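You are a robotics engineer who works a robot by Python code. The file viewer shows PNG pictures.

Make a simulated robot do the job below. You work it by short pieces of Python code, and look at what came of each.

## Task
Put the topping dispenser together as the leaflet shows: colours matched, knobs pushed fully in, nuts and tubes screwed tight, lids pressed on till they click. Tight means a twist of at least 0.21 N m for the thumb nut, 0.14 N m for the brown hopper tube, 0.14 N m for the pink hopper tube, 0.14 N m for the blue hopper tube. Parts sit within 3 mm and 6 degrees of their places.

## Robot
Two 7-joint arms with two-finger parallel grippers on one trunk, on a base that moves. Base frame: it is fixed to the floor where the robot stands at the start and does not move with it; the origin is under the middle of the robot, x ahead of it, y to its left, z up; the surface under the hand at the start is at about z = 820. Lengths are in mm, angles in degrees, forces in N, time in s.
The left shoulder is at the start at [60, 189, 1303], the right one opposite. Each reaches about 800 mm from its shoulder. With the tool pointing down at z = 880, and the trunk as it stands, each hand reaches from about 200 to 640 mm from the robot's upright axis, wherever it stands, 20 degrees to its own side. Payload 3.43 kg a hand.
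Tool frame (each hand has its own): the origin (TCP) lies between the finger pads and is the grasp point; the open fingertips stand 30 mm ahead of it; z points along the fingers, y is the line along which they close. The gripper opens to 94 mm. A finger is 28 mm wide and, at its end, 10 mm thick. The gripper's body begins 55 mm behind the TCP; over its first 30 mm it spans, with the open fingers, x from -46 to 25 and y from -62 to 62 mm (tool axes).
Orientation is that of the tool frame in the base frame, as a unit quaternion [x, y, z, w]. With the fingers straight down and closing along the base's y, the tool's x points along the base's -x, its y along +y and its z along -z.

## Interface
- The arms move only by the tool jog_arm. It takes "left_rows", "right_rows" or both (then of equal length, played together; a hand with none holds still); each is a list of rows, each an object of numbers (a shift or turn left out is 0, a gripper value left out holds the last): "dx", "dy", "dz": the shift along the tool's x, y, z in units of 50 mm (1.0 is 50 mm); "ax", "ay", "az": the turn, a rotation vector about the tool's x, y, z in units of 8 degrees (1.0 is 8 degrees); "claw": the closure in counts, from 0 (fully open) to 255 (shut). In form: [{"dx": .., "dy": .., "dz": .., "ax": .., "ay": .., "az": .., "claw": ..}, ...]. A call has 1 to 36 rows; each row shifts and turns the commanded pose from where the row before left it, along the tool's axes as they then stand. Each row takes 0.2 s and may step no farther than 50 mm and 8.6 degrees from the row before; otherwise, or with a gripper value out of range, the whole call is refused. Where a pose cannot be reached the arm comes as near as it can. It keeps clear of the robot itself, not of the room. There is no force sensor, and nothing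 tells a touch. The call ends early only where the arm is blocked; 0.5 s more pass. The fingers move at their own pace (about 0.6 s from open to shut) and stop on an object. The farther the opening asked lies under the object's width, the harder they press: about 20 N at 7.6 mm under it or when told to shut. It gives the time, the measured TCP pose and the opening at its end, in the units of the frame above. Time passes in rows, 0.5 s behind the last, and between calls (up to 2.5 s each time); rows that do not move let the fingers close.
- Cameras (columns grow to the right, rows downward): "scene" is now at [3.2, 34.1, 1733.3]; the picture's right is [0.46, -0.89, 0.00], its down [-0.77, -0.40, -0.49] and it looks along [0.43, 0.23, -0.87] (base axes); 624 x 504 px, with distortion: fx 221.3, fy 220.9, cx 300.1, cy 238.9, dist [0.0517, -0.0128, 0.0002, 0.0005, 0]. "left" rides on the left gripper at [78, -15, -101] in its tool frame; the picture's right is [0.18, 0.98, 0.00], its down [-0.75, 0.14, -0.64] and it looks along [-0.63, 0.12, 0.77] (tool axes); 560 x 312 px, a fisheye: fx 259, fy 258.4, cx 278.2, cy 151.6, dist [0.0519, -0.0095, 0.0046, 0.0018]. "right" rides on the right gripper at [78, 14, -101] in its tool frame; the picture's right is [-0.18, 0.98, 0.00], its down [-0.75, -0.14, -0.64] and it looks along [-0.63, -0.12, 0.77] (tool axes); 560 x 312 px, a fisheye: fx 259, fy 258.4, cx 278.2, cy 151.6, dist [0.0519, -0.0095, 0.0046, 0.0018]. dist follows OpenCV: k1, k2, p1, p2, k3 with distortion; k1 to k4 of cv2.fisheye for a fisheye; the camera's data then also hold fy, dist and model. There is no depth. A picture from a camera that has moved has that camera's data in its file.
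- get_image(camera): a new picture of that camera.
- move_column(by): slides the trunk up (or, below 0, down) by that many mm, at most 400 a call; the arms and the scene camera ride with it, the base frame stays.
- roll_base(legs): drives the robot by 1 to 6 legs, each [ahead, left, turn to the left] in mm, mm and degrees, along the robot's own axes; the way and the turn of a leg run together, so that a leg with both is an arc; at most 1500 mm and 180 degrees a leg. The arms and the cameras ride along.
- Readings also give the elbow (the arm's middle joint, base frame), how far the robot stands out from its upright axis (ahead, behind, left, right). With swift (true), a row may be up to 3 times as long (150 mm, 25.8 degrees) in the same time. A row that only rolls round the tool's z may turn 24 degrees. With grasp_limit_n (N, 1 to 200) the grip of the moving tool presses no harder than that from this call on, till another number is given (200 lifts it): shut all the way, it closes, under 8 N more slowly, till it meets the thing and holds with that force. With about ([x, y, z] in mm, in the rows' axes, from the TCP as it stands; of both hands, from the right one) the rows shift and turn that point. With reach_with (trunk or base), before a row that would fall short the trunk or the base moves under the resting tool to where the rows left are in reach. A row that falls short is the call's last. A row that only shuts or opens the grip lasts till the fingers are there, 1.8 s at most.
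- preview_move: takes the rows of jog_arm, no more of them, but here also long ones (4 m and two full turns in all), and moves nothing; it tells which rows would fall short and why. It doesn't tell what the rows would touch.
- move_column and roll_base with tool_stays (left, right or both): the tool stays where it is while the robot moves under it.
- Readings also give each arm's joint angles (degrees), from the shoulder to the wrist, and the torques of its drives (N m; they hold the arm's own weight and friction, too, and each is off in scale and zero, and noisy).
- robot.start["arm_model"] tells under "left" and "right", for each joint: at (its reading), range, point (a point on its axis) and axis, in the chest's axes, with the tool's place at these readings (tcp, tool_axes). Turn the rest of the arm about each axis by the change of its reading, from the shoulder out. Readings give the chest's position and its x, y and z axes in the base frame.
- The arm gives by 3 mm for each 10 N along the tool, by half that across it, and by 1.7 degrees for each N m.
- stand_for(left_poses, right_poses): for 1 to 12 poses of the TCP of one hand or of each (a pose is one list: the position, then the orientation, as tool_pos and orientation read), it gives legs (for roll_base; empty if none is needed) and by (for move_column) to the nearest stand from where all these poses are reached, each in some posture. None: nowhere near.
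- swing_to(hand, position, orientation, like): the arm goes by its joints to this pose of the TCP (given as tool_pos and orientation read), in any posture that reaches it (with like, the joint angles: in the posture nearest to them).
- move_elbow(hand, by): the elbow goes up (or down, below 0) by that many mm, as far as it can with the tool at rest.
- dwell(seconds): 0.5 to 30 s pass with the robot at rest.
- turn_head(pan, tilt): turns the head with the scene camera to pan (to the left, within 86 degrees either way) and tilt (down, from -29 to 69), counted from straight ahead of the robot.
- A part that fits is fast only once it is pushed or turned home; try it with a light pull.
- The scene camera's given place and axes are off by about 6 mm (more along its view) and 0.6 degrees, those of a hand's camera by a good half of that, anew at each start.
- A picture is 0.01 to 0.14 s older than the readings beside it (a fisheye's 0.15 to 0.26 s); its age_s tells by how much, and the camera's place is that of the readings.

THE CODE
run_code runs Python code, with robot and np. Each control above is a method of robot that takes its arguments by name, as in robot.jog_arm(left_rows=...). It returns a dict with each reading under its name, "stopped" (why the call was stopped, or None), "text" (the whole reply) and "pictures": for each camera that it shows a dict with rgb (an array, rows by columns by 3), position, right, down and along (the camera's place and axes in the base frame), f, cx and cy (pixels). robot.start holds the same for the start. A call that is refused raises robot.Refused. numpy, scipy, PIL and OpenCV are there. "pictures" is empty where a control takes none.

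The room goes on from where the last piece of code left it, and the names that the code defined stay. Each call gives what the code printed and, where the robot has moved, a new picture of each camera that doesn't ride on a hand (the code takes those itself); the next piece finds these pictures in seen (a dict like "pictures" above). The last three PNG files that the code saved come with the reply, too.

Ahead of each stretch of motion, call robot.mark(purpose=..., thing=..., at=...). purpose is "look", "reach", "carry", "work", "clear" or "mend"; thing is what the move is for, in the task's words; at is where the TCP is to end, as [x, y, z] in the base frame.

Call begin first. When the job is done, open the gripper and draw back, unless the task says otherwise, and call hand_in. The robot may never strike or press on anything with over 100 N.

Request:
begin()

```text
The code runs in /workdir/runs/start0.
time: 0.0
left_tool_pos: [245.0, 374.7, 1167.5]
left_orientation: [0.0, 1.0, 0.0, -0.001]
left_gripper_width: 93.9
left_joint angles: [45.0, 4.3, 17.0, 130.6, 0.0, 28.1, -45.0]
left_joint torques: [0.12, -6.03, -6.25, -3.56, 0.03, -0.07, 0.09]
left_elbow: [127.9, 261.8, 1596.2]
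right_tool_pos: [473.5, 65.4, 1086.0]
right_orientation: [-0.001, 1.0, -0.001, -0.002]
right_gripper_width: 93.9
right_joint angles: [-31.6, 46.5, 13.3, 76.1, 0.0, 44.1, 31.6]
right_joint torques: [-1.74, -10.98, -9.01, -6.54, 0.24, 0.19, 0.02]
right_elbow: [291.3, -45.9, 1461.2]
trunk travel left (down, up): [-875.0, 115.0]
robot x, y, heading: [-0.3, -4.2, 0.1]
stands out: [527.0, 230.0, 436.0, 277.0]
chest position: [1.7, 1.0, 1302.8]
chest axes: [[1.0, 0.0, -0.0013], [0.0, 1.0, -0.0013], [0.0013, 0.0013, 1.0]]
head pan, tilt: [27.6, 60.6]
at 0 s; pictures: scene
```

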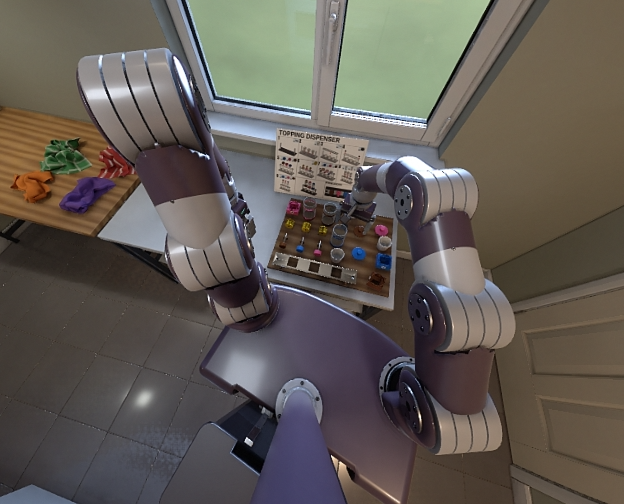

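```python
from PIL import Image
import cv2, json
print(robot.start.keys())
print(robot.start['arm_model'])
def save(p,name,s=2):
    im=Image.fromarray(np.array(p['rgb']).astype(np.uint8)); im=im.resize((im.width*s,im.height*s),Image.LANCZOS); im.save(name)
for c in ['left','right','scene']:
    r=robot.get_image(camera=c)
    print(r.keys())
    p=r['pictures'][c]
    print({k:v for k,v in p.items() if k!='rgb'})
    if c=='scene':
        im=Image.fromarray(p['rgb']).crop((250,110,420,320)).resize((170*6,210*6),Image.LANCZOS); im.save('scene.png')
    else: save(p,c+'.png',3)
```

```text
dict_keys(['stopped', 'text', 'time', 'left_tool_pos', 'left_orientation', 'left_gripper_width', 'left_joint angles', 'left_joint torques', 'left_elbow', 'right_tool_pos', 'right_orientation', 'right_gripper_width', 'right_joint angles', 'right_joint torques', 'right_elbow', 'trunk travel left (down, up)', 'robot x, y, heading', 'stands out', 'chest position', 'chest axes', 'head pan, tilt', 'pictures', 'arm_model'])
{'left': {'at': [45.01, 4.33, 16.96, 130.63, -0.01, 28.05, -45.01], 'range': [[-129.0, 129.0], [-18.0, 155.0], [-26.0, 95.0], [2.0, 147.0], [-164.0, 164.0], [-115.0, 55.0], [-172.0, 172.0]], 'point': [[58.5, 187.3, -99.3], [58.3, 187.2, 0.7], [66.6, 195.5, 159.0], [130.0, 258.9, 294.5], [180.5, 309.4, 234.6], [241.9, 370.9, 72.5], [242.0, 371.0, 2.5]], 'axis': [[-0.0013, -0.0013, 1.0], [-0.7073, 0.707, 0.0], [-0.7073, 0.707, 0.0], [-0.7073, 0.707, 0.0], [-0.3339, -0.334, 0.8815], [-0.7072, 0.7071, 0.0001], [-0.0015, -0.0016, 1.0]], 'slides': [False, False, False, False, False, False, False], 'tcp': [242.2, 371.2, -132.5], 'tool_axes': [[-1.0, 0.0001, -0.0015], [0.0001, 1.0, 0.0016], [0.0015, 0.0016, -1.0]]}, 'right': {'at': [-31.65, 46.5, 13.25, 76.09, 0.0, 44.13, 31.64],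 'range': [[-129.0, 129.0], [-18.0, 155.0], [-26.0, 95.0], [2.0, 147.0], [-164.0, 164.0], [-115.0, 55.0], [-172.0, 172.0]], 'point': [[58.5, -190.4, -99.8], [58.3, -190.5, 0.2], [156.2, -130.2, 109.7], [287.8, -49.1, 160.0], [360.3, -4.4, 122.2], [469.6, 63.0, -9.5], [469.7, 63.1, -79.5]], 'axis': [[0.0013, 0.0013, -1.0], [-0.5247, 0.8513, 0.0004], [-0.5247, 0.8513, 0.0004], [-0.5247, 0.8513, 0.0004], [0.5939, 0.3664, -0.7162], [-0.5247, 0.8513, 0.0004], [0.0016, 0.0015, -1.0]], 'slides': [False, False, False, False, False, False, False], 'tcp': [469.9, 63.3, -214.5], 'tool_axes': [[-1.0, -0.0001, -0.0016], [-0.0001, 1.0, 0.0015], [0.0016, 0.0015, -1.0]]}}
dict_keys(['stopped', 'text', 'taken', 'pictures'])
{'position': array([ 168.5,  358.9, 1270.4]), 'right': array([-1.850e-01,  9.827e-01, -6.000e-04]), 'down': array([0.7538, 0.1423, 0.6415]), 'along': array([ 0.6305,  0.1182, -0.7671]), 'f': 259.0, 'cx': 278.2, 'cy': 151.6, 'fy': 258.4, 'dist': array([ 0.0519, -0.0095,  0.0046,  0.0018]), 'model': 'fisheye', 'age_s': 0.209}
dict_keys(['stopped', 'text', 'taken', 'pictures'])
{'position': array([ 395.4,   81.3, 1187.9]), 'right': array([1.832e-01, 9.830e-01, 8.000e-04]), 'down': array([ 0.7545, -0.1411,  0.6409]), 'along': array([ 0.6301, -0.1168, -0.7676]), 'f': 259.0, 'cx': 278.2, 'cy': 151.6, 'fy': 258.4, 'dist': array([ 0.0519, -0.0095,  0.0046,  0.0018]), 'model': 'fisheye', 'age_s': 0.186}
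dict_keys(['stopped', 'text', 'taken', 'pictures'])
{'position': array([   3.2,   34.1, 1733.3]), 'right': array([ 4.638e-01, -8.859e-01,  5.000e-04]), 'down': array([-0.7723, -0.4046, -0.4897]), 'along': array([ 0.4341,  0.2267, -0.8719]), 'f': 221.3, 'cx': 300.1, 'cy': 238.9, 'fy': 220.9, 'dist': array([ 0.0517, -0.0128,  0.0002,  0.0005,  0.    ]), 'model': 'radial', 'age_s': 0.082}
at 0 s; pictures: left.png, right.png, scene.png
```

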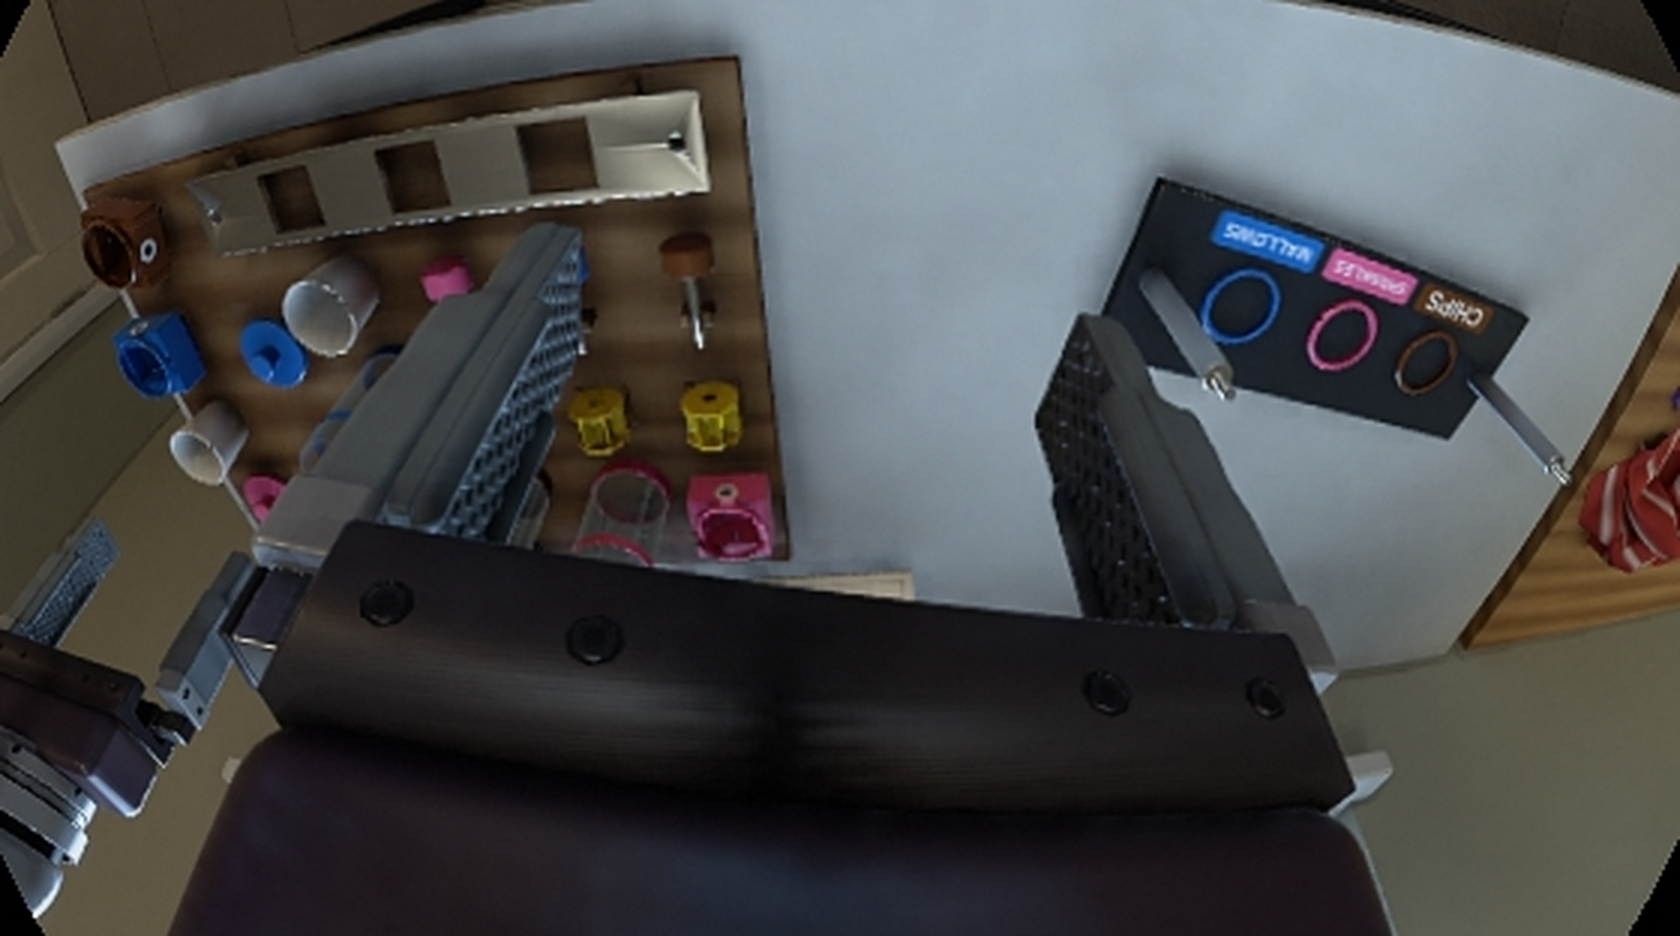

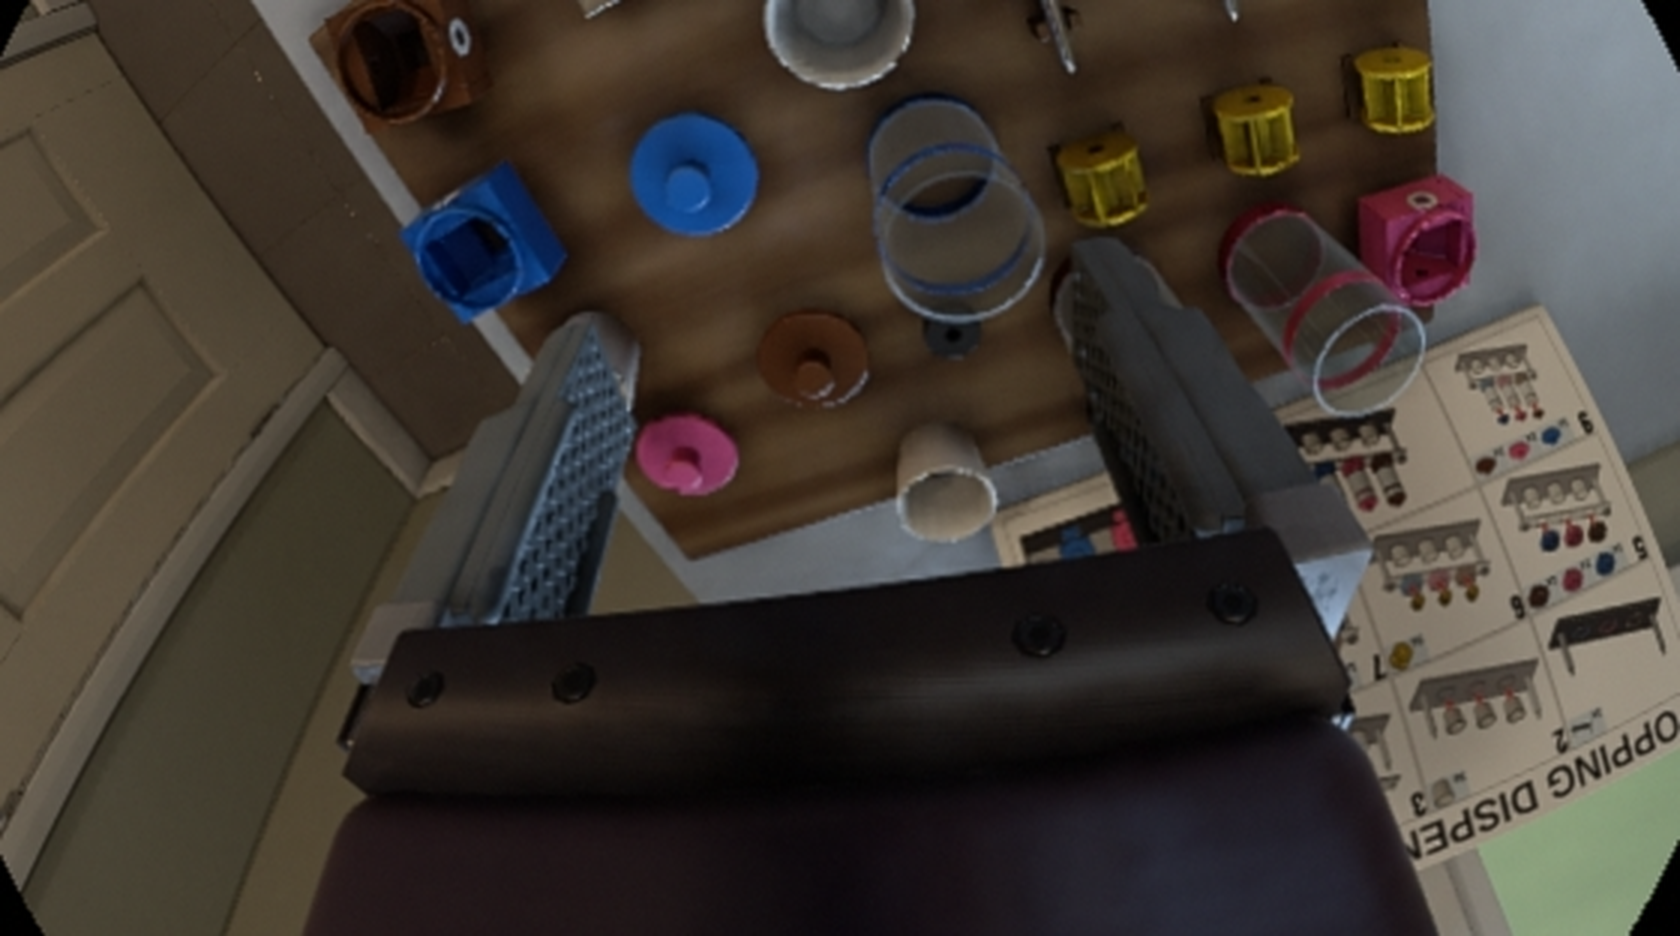

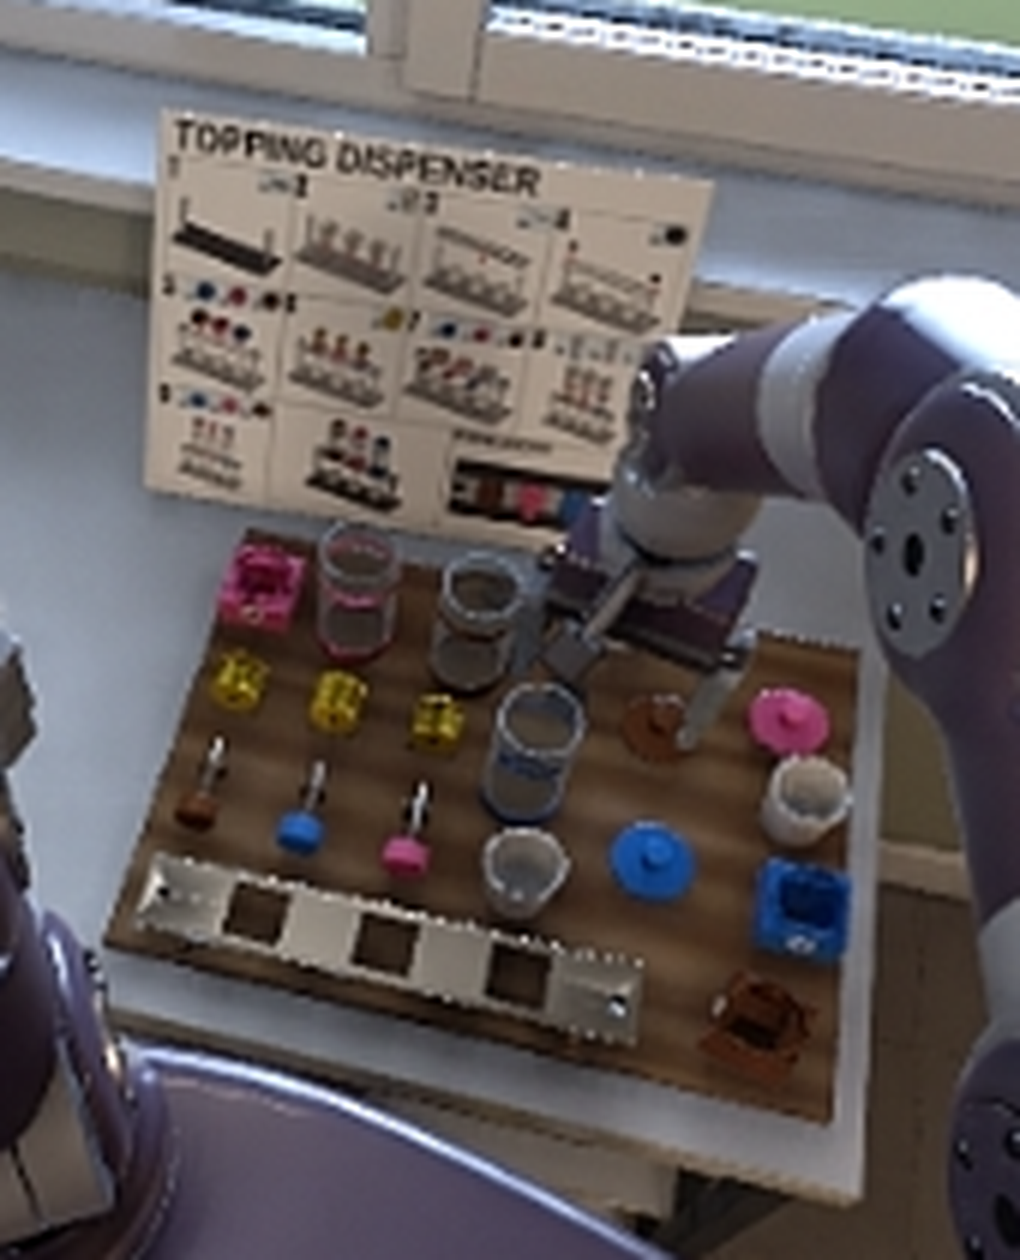

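```python
from scipy.spatial.transform import Rotation as Rot
import pickle, os
def cam_axes(p): 
    M=np.array([p['right'],p['down'],p['along']],float)
    U,S,Vt=np.linalg.svd(M); return U@Vt
def project(p,X):
    X=np.asarray(X,float); sh=X.shape[:-1]
    Xc=(X.reshape(-1,3)-np.array(p['position']))@cam_axes(p).T
    d=np.array(p['dist'])
    if p['model']=='fisheye':
        r=np.hypot(Xc[:,0],Xc[:,1]); th=np.arctan2(r,Xc[:,2])
        td=th*(1+d[0]*th**2+d[1]*th**4+d[2]*th**6+d[3]*th**8)
        s=td/np.maximum(r,1e-9)
        u=p['f']*Xc[:,0]*s+p['cx']; v=p['fy']*Xc[:,1]*s+p['cy']
    else:
        x=Xc[:,0]/Xc[:,2]; y=Xc[:,1]/Xc[:,2]; r2=x*x+y*y
        k=1+d[0]*r2+d[1]*r2**2+d[4]*r2**3
        xd=x*k+2*d[2]*x*y+d[3]*(r2+2*x*x); yd=y*k+d[2]*(r2+2*y*y)+2*d[3]*x*y
        u=p['f']*xd+p['cx']; v=p['fy']*yd+p['cy']
        bad=(Xc[:,2]<=0)|(r2>4); u[bad]=-1e3; v[bad]=-1e3
    return np.stack([u,v],-1).reshape(sh+(2,))
def ray(p,uv):
    uv=np.asarray(uv,float).reshape(-1,2); d=np.array(p['dist'])
    xd=(uv[:,0]-p['cx'])/p['f']; yd=(uv[:,1]-p['cy'])/p['fy']
    if p['model']=='fisheye':
        td=np.hypot(xd,yd); th=td.copy()
        for i in range(30): th=td/(1+d[0]*th**2+d[1]*th**4+d[2]*th**6+d[3]*th**8)
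        s=np.sin(th)/np.maximum(td,1e-9); v=np.stack([xd*s,yd*s,np.cos(th)],-1)
    else:
        x=xd.copy(); y=yd.copy()
        for i in range(40):
            r2=x*x+y*y; k=1+d[0]*r2+d[1]*r2**2+d[4]*r2**3
            x=(xd-2*d[2]*x*y-d[3]*(r2+2*x*x))/k; y=(yd-d[2]*(r2+2*y*y)-2*d[3]*x*y)/k
        v=np.stack([x,y,np.ones_like(x)],-1); v/=np.linalg.norm(v,axis=1)[:,None]
    return v@cam_axes(p)
def onz(p,uv,z):
    v=ray(p,uv); o=np.array(p['position']); X=o+v*((z-o[2])/v[:,2])[:,None]
    return X[0] if len(X)==1 else X
def tri(obs):
    A=np.zeros((3,3)); b=np.zeros(3)
    for p,uv in obs:
        v=ray(p,uv)[0]; P=np.eye(3)-np.outer(v,v); A+=P; b+=P@np.array(p['position'])
    X=np.linalg.solve(A,b)
    return X,[np.round(project(p,X)-np.array(uv),1) for p,uv in obs]
def grab(c,n=6):
    ps=[robot.get_image(camera=c)['pictures'][c] for i in range(n)]
    p=dict(ps[-1]); p['rgb']=np.mean([np.array(q['rgb'],np.float32) for q in ps],0); p['name']=c
    return p
def tone(a,g=0.7):
    a=np.clip(a,0,255)/255.; hi=np.percentile(a,99.5); return (np.clip(a/hi,0,1)**g*255).astype(np.uint8)
def warp(p,X):
    uv=project(p,X).astype(np.float32)
    return cv2.remap(np.array(p['rgb'],np.float32),uv[...,0],uv[...,1],cv2.INTER_CUBIC)
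def top(p,z,x0,x1,y0,y1,s=2,name=None,grid=50,g=0.7):
    xs=x1-np.arange(int((x1-x0)*s))/s; ys=y1-np.arange(int((y1-y0)*s))/s
    X=np.stack(list(np.meshgrid(xs,ys,indexing='ij'))+[np.full((len(xs),len(ys)),float(z))],-1)
    im=np.ascontiguousarray(tone(warp(p,X),g))
    if grid:
        for x in np.arange(np.ceil(x0/grid)*grid,x1,grid):
            cv2.putText(im,str(int(x)),(0,int((x1-x)*s)),0,0.45,(255,255,0),1)
            for y in np.arange(np.ceil(y0/grid)*grid,y1,grid):
                cv2.drawMarker(im,(int((y1-y)*s),int((x1-x)*s)),(0,255,0),0,6,1)
        for y in np.arange(np.ceil(y0/grid)*grid,y1,grid): cv2.putText(im,str(int(y)),(int((y1-y)*s),12),0,0.45,(255,255,0),1)
    if name: Image.fromarray(im).save(name)
    return im
L0=grab('left');R0=grab('right');S0=grab('scene')
print(np.std(robot.get_image(camera='left')['pictures']['left']['rgb']-L0['rgb']))
top(S0,820,100,800,-200,700,1.6,'a.png');top(L0,820,100,800,-200,700,1.6,'b.png');top(R0,820,100,800,-200,700,1.6,'c.png');
```

```text
1.5416996
at 0 s; pictures: a.png, b.png, c.png
```

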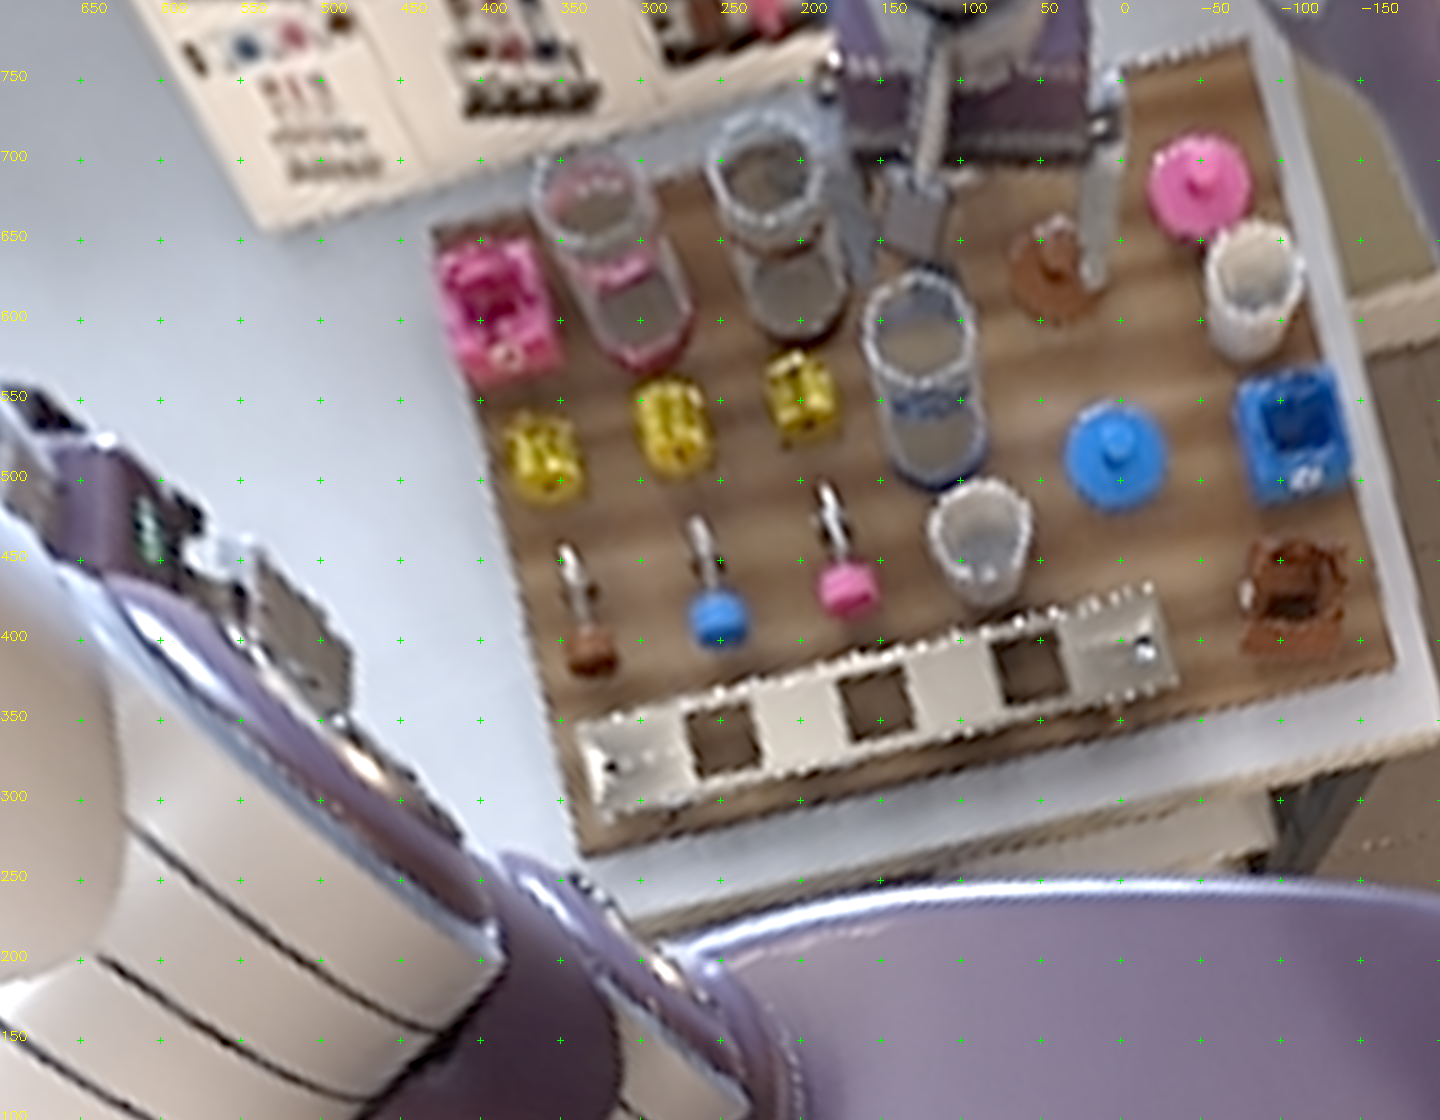

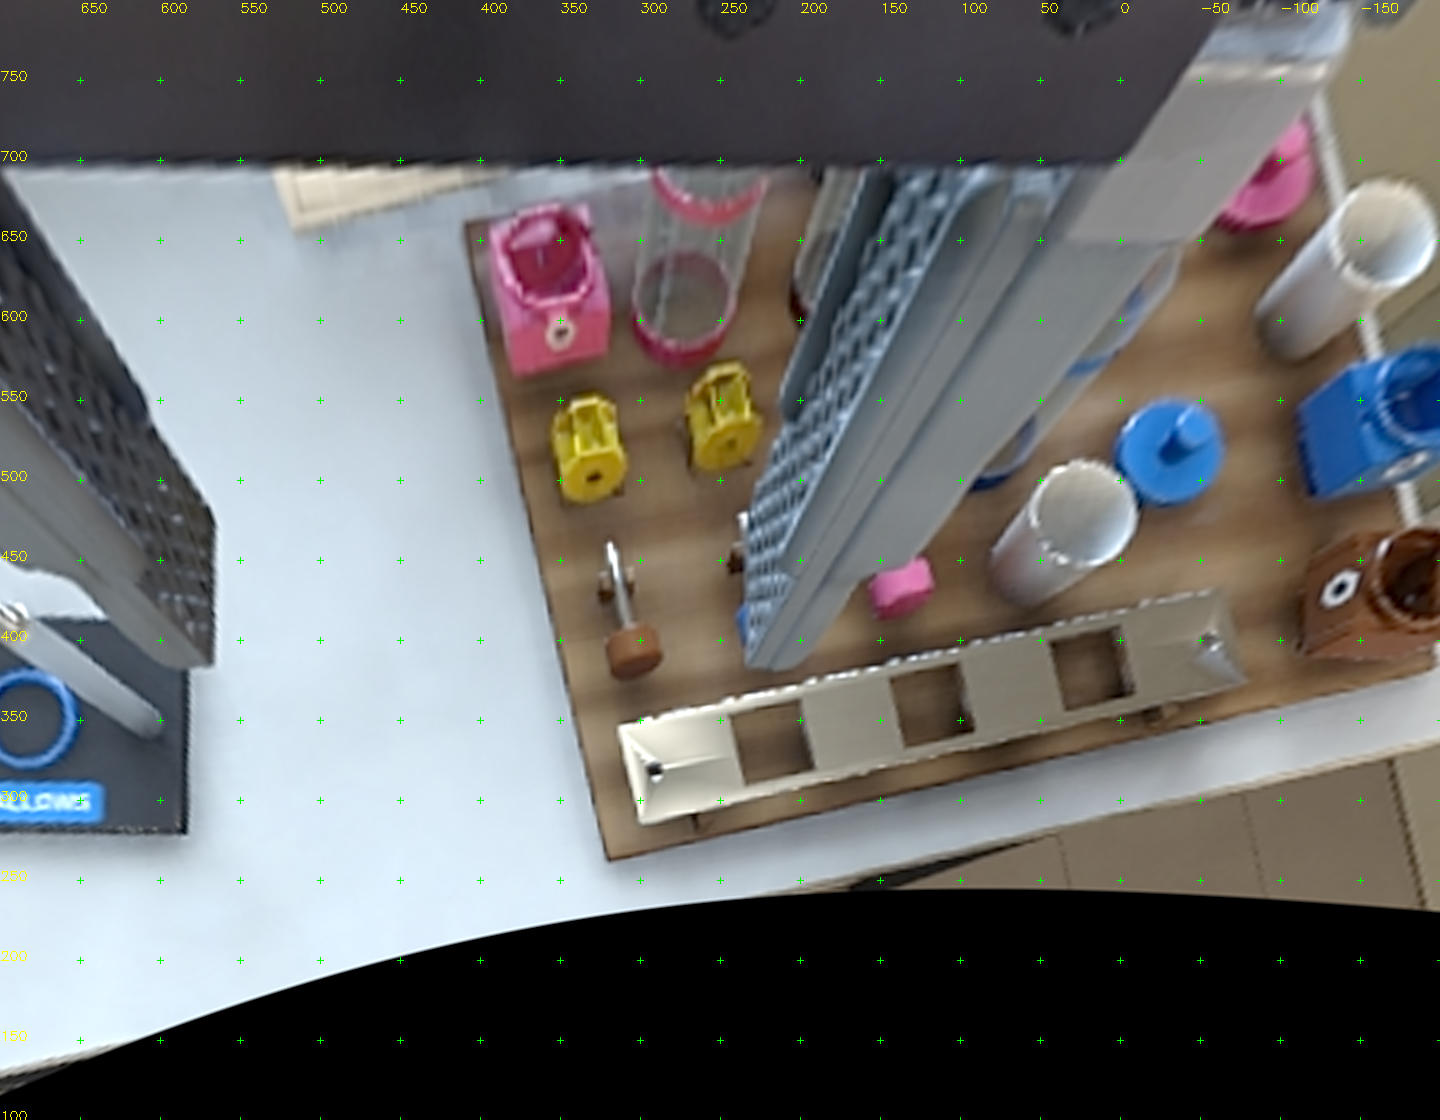

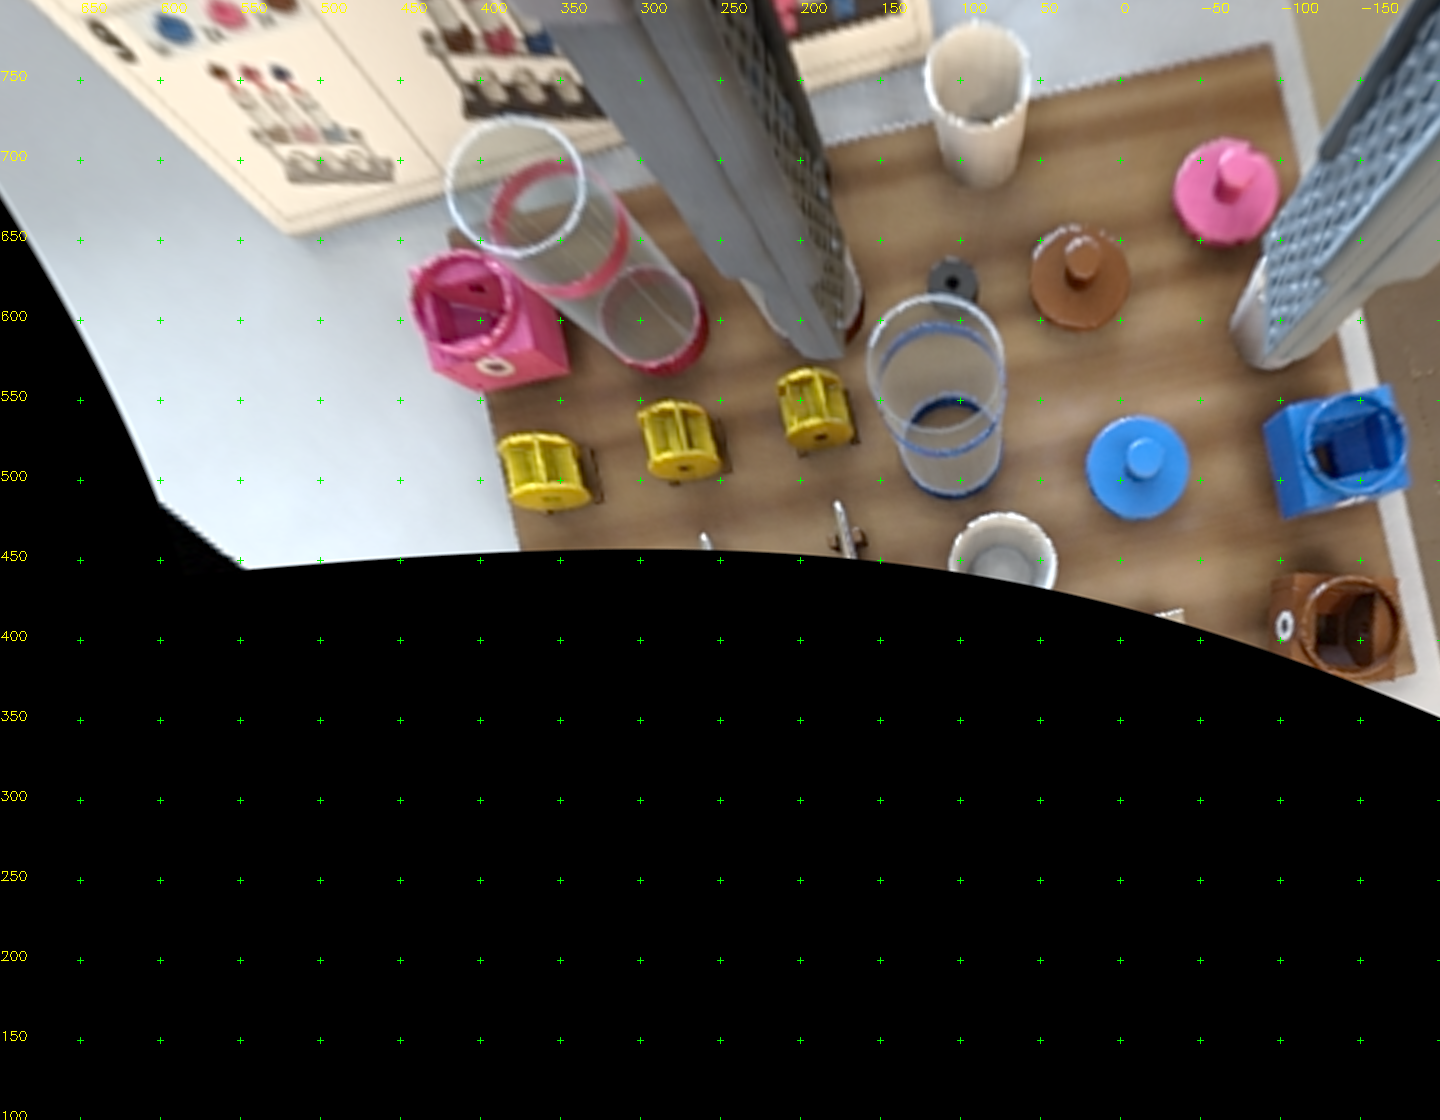

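```python
def crop(p,u0,v0,u1,v1,s,name=None,g=0.7,step=10):
    a=np.array(p['rgb'],np.float32)
    us=u0+np.arange(int((u1-u0)*s))/s; vs=v0+np.arange(int((v1-v0)*s))/s
    U,V=np.meshgrid(us,vs)
    im=np.ascontiguousarray(tone(cv2.remap(a,U.astype(np.float32),V.astype(np.float32),cv2.INTER_CUBIC),g))
    if step:
        for u in range(int(np.ceil(u0/step)*step),int(u1),step):
            x=int((u-u0)*s); cv2.line(im,(x,0),(x,8),(255,255,0),1); cv2.putText(im,str(u),(x-10,20),0,0.4,(255,255,0),1)
        for v in range(int(np.ceil(v0/step)*step),int(v1),step):
            y=int((v-v0)*s); cv2.line(im,(0,y),(8,y),(255,255,0),1); cv2.putText(im,str(v),(10,y+4),0,0.4,(255,255,0),1)
    if name: Image.fromarray(im).save(name)
    return im
crop(S0,60,100,520,504,3,'a.png',step=20)
crop(L0,350,45,540,175,8,'b.png')
crop(S0,270,120,375,205,12,'c.png');
```

```text
at 0 s; pictures: a.png, b.png, c.png
```

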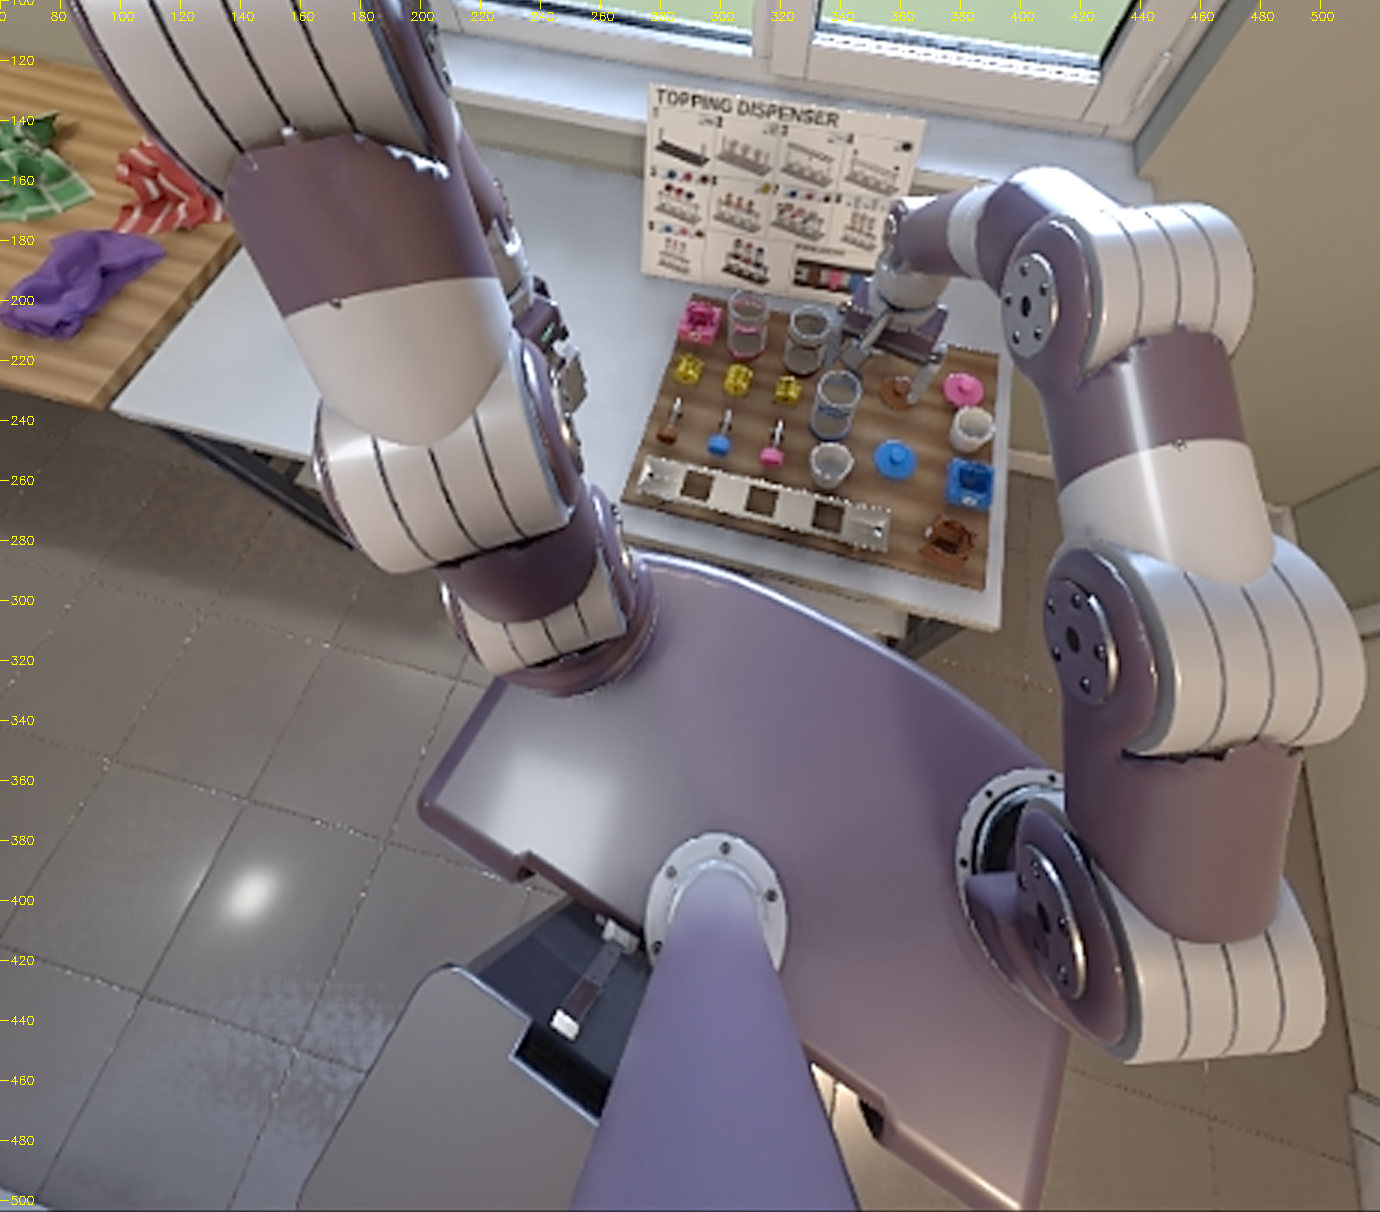

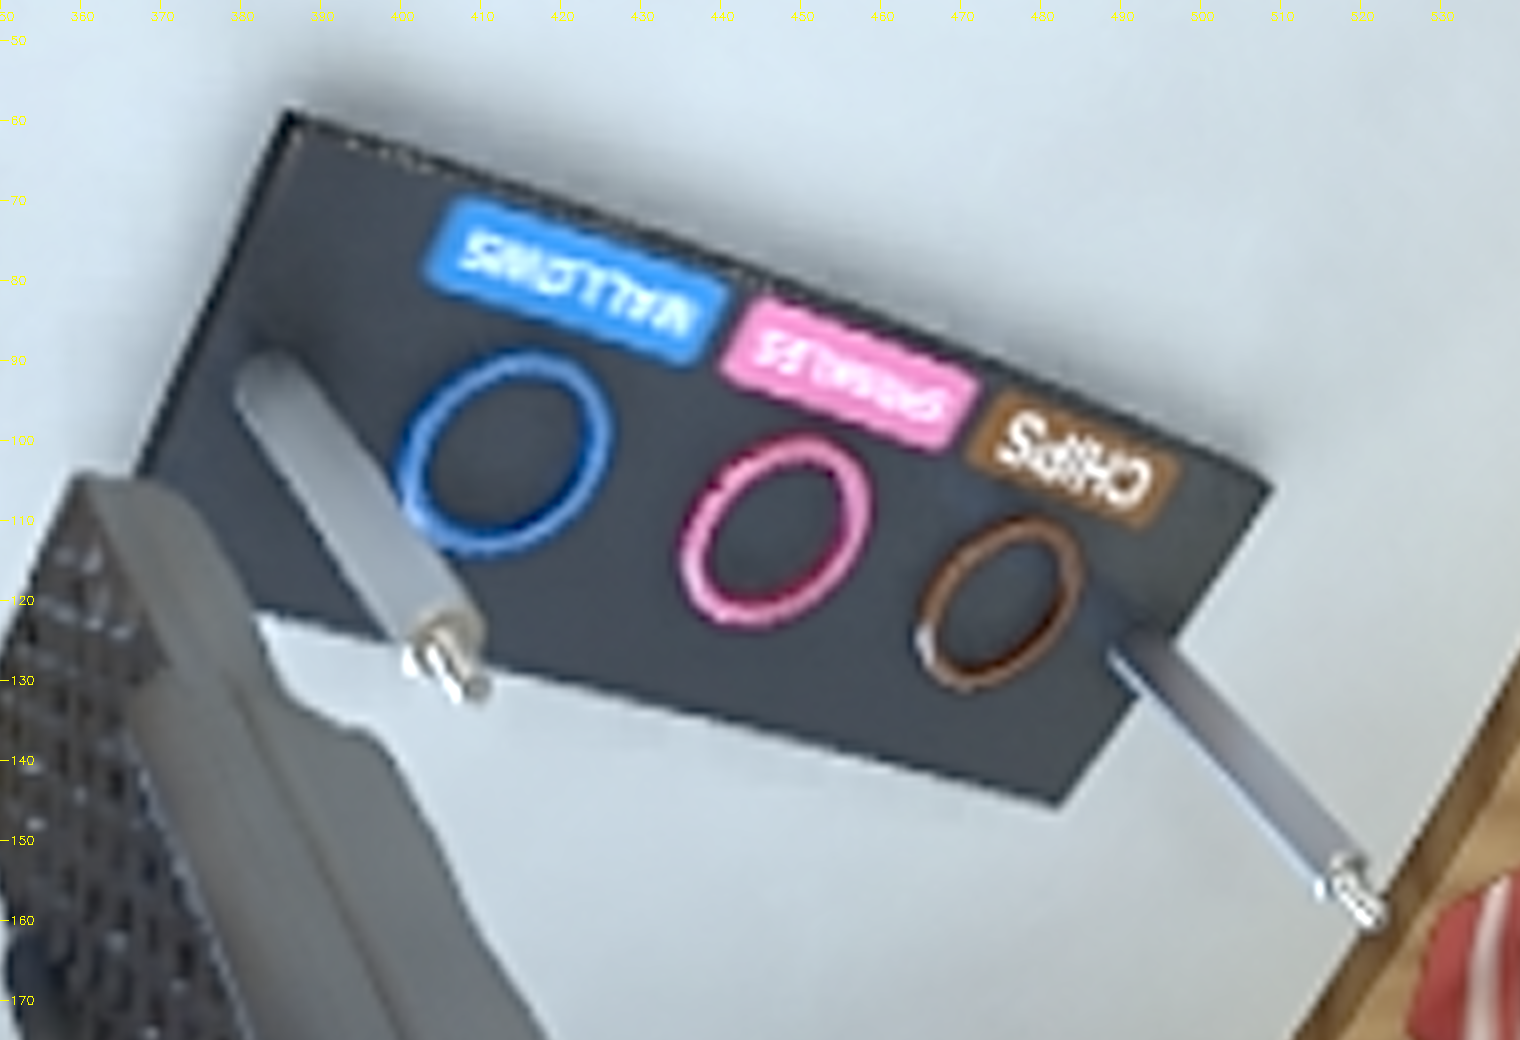

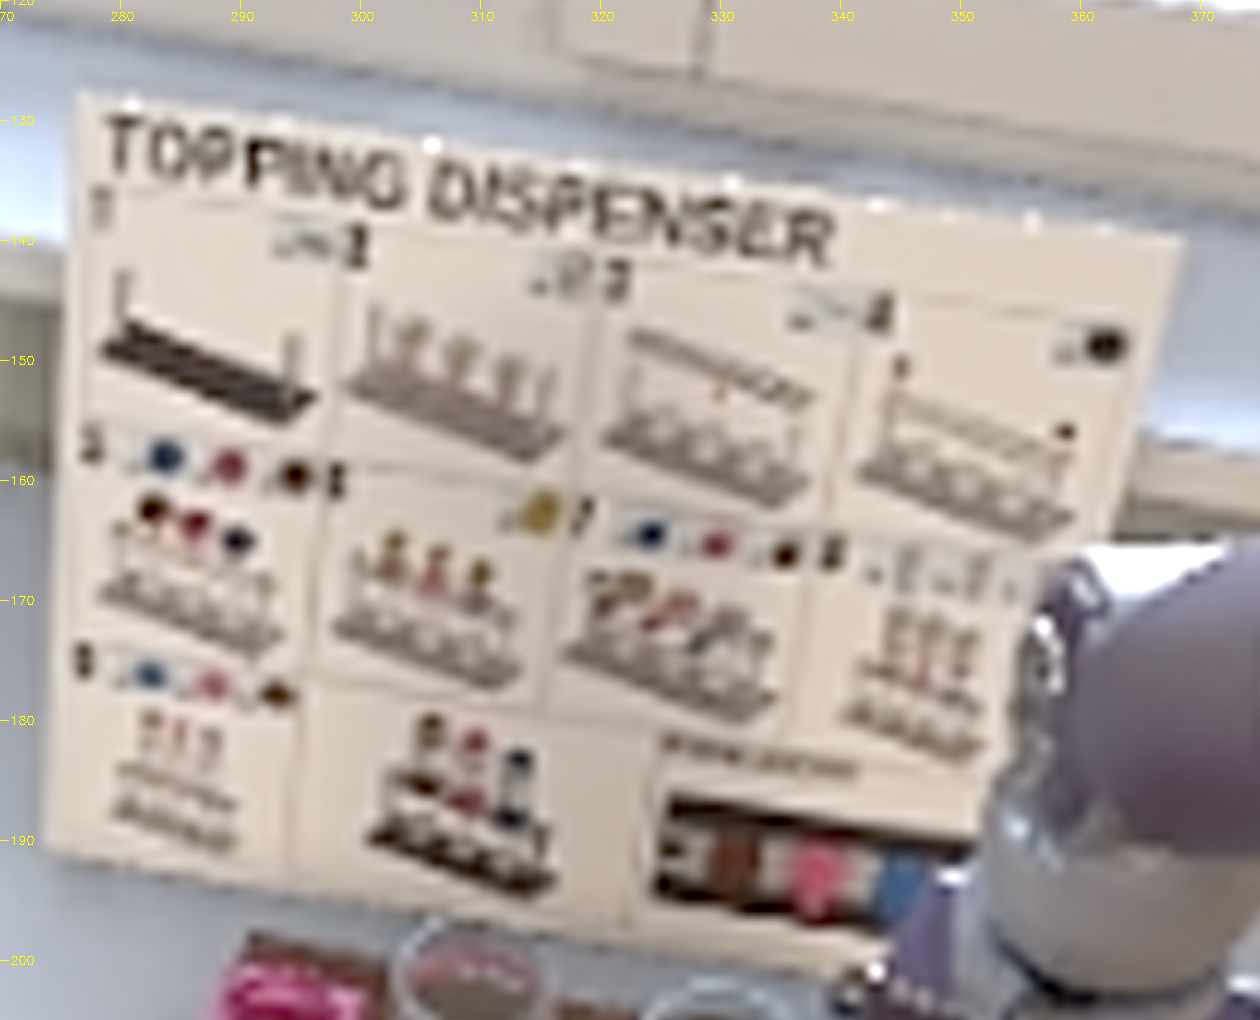

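```python
from scipy.optimize import least_squares
BL=onz(S0,(273.7,191.5),822); 
e=np.array([np.sin(np.radians(13)),-np.cos(np.radians(13)),0])
def f(x):
    yaw,t,W,H=x
    e=np.array([np.sin(yaw),-np.cos(yaw),0]); n=np.array([np.cos(yaw),np.sin(yaw),0]); up=n*np.sin(t)+np.array([0,0,np.cos(t)])
    return np.r_[project(S0,BL+H*up)-(276.5,127.7),project(S0,BL+H*up+W*e)-(368.5,140),project(S0,BL+0.8*W*e)[1]-201.5]
r=least_squares(f,[0.23,0.4,420,300]); print(BL,np.degrees(r.x[:2]),r.x[2:],r.fun)
print(onz(R0,(513.5,102),822),onz(R0,(330,168),822))
# table corners
print('table',onz(S0,(97,236),820),onz(S0,(393,309),820))
# --- motion helpers
ST={'last':robot.start}
def rd(): return ST['last']
def pose(h,r=None):
    r=r or rd(); return np.array(r[h+'_tool_pos'],float),Rot.from_quat(r[h+'_orientation'])
CMD={h:pose(h,robot.start) for h in ('left','right')}
def Rd(yaw=0,tilt=0,roll=0):
    # tool down; yaw about world z (deg); tilt>0 leans the fingers forward (along the yaw heading)
    return Rot.from_euler('z',yaw,degrees=True)*Rot.from_euler('y',-tilt,degrees=True)*Rot.from_euler('x',roll,degrees=True)*Rot.from_quat([0,1,0,0])
print(Rd(0,30).as_matrix())
r=robot.dwell.__doc__; print(r)
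print([m for m in dir(robot) if not m.startswith('_')])
```

```text
[649.58606209 531.48847062 822.        ] [15.8239642  30.87701376] [420.96336834 303.31631303] [-0.02458618  0.12107379 -0.00299698 -0.12088666  0.16675914]
[654.2764711  520.03312619 822.        ] [755.99813291 118.18102636 822.        ]
table [  36.29513528 1109.88737472  820.        ] [ 345.66643339 -203.60005406  820.        ]
[[-0.8660254  0.         0.5      ]
 [ 0.         1.         0.       ]
 [-0.5        0.        -0.8660254]]
None
['Refused', 'start']
at 0 s; pictures: none, as the robot has not moved
```

```python
def plane_view(p,O,ex,ey,w,h,s,name=None,g=0.8):
    a=np.arange(int(w*s))/s; b=np.arange(int(h*s))/s
    X=np.array(O)[None,None,:]+a[None,:,None]*np.array(ex)+b[:,None,None]*np.array(ey)
    im=np.ascontiguousarray(tone(warp(p,X),g))
    if name: Image.fromarray(im).save(name)
    return im
yaw=np.radians(14.3);t=np.radians(30)
le=np.array([np.sin(yaw),-np.cos(yaw),0]); ln=np.array([np.cos(yaw),np.sin(yaw),0]); lup=ln*np.sin(t)+np.array([0,0,np.cos(t)])
LBL=np.array([654,520,822.])
plane_view(R0,LBL+310*lup-10*le,le,-lup,440,320,3,'a.png')

def rows_from(h,poses,claws=None,start=None):
    p,R=start or CMD[h]; rows=[]
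    for i,(q,Q) in enumerate(poses):
        d=R.inv().apply(np.array(q)-p)/50; a=np.degrees((R.inv()*Q).as_rotvec())/8
        row=dict(dx=float(d[0]),dy=float(d[1]),dz=float(d[2]),ax=float(a[0]),ay=float(a[1]),az=float(a[2]))
        if claws is not None and claws[i] is not None: row['claw']=float(claws[i])
        rows.append(row); p,R=np.array(q,float),Q
    return rows
def path(start,wps,v=46,w=8.0,blend=25,ease=2,nmin=1):
    # poses along a polyline with rounded corners; v mm/row, w deg/row
    P=[np.array(start[0],float)]+[np.array(x[0],float) for x in wps]; Q=[start[1]]+[x[1] for x in wps]
    L=[max(np.linalg.norm(P[i+1]-P[i])/v,np.degrees((Q[i].inv()*Q[i+1]).magnitude())/w,1e-6) for i in range(len(wps))]
    T=np.r_[0,np.cumsum(L)]
    def at(t):
        t=min(max(t,0),T[-1]); i=min(np.searchsorted(T,t,side='right')-1,len(L)-1); s=(t-T[i])/L[i]
        return P[i]+(P[i+1]-P[i])*s, Q[i]*Rot.from_rotvec((Q[i].inv()*Q[i+1]).as_rotvec()*s)
    def atb(t):
        for i in range(1,len(L)):
            b=min(blend/v,L[i-1]/2,L[i]/2)
            if abs(t-T[i])<b:
                s=(t-T[i]+b)/(2*b); A=at(T[i]-b);B=at(T[i]+b)
                return (1-s)**2*A[0]+2*s*(1-s)*P[i]+s*s*B[0], at(t)[1]
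        return at(t)
    n=nmin
    while True:
        wts=np.array([min(1,(k+1)/(ease+1),(n-k)/(ease+1)) for k in range(n)])
        if wts.sum()/wts.max()>=T[-1]-1e-9: break
        n+=1
    ts=np.cumsum(wts)/wts.sum()*T[-1]
    return [atb(t) for t in ts]
def show(r,hs=('left','right')):
    print('t',r['time'],'stopped',r['stopped'],'base',r['robot x, y, heading'],'chest',r['chest position'])
    for h in hs:
        p,R=pose(h,r); cp,cR=CMD[h]
        print(h,p,'err',np.round(p-cp,1),'rot',np.round(np.degrees((R*cR.inv()).as_rotvec()),2),'w',r[h+'_gripper_width'],'q',r[h+'_joint angles'],'tq',r[h+'_joint torques'])
LOG=[]
def play(left=None,right=None,lclaw=None,rclaw=None,quiet=False,**kw):
    n=max(len(left or []),len(right or [])); a={}
    for h,ps,cl in (('left',left,lclaw),('right',right,rclaw)):
        if ps is None: continue
        ps=list(ps)+[ps[-1]]*(n-len(ps))
        if cl is not None and not isinstance(cl,(list,tuple)): cl=[cl]+[None]*(n-1)
        if cl is not None: cl=list(cl)+[None]*(n-len(cl))
        a[h]=(ps,rows_from(h,ps,cl))
    for k in range(0,n,36):
        r=robot.jog_arm(**{h+'_rows':a[h][1][k:k+36] for h in a},**kw); ST['last']=r
        for h in a: CMD[h]=a[h][0][min(k+36,n)-1]
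        LOG.append({k_:v_ for k_,v_ in r.items() if k_!='pictures'})
        if r['stopped']: print('STOPPED',r['text']); break
    if not quiet: show(r,tuple(a))
    return r
def prev(h,poses):
    rows=rows_from(h,poses); r=robot.preview_move(**{h+'_rows':rows}); print(r['text']); return r
Rl=Rd(14.3,30)
cam=np.array([778,337,952])+320*(-ln*np.cos(np.radians(34))+np.array([0,0,np.sin(np.radians(34))]))
Rl=Rd(14.3,33)
tcp=cam-Rl.apply([78,-15,-101]); print(cam,tcp)
ps=path(CMD['left'],[(tcp,Rl)]); print(len(ps)); prev('left',ps);
```

```text
[ 520.92785609  271.47313218 1130.94172911] [ 633.91644193  315.75318643 1088.71784648]
11
every row is in reach
at 0 s; pictures: scene, a.png
```

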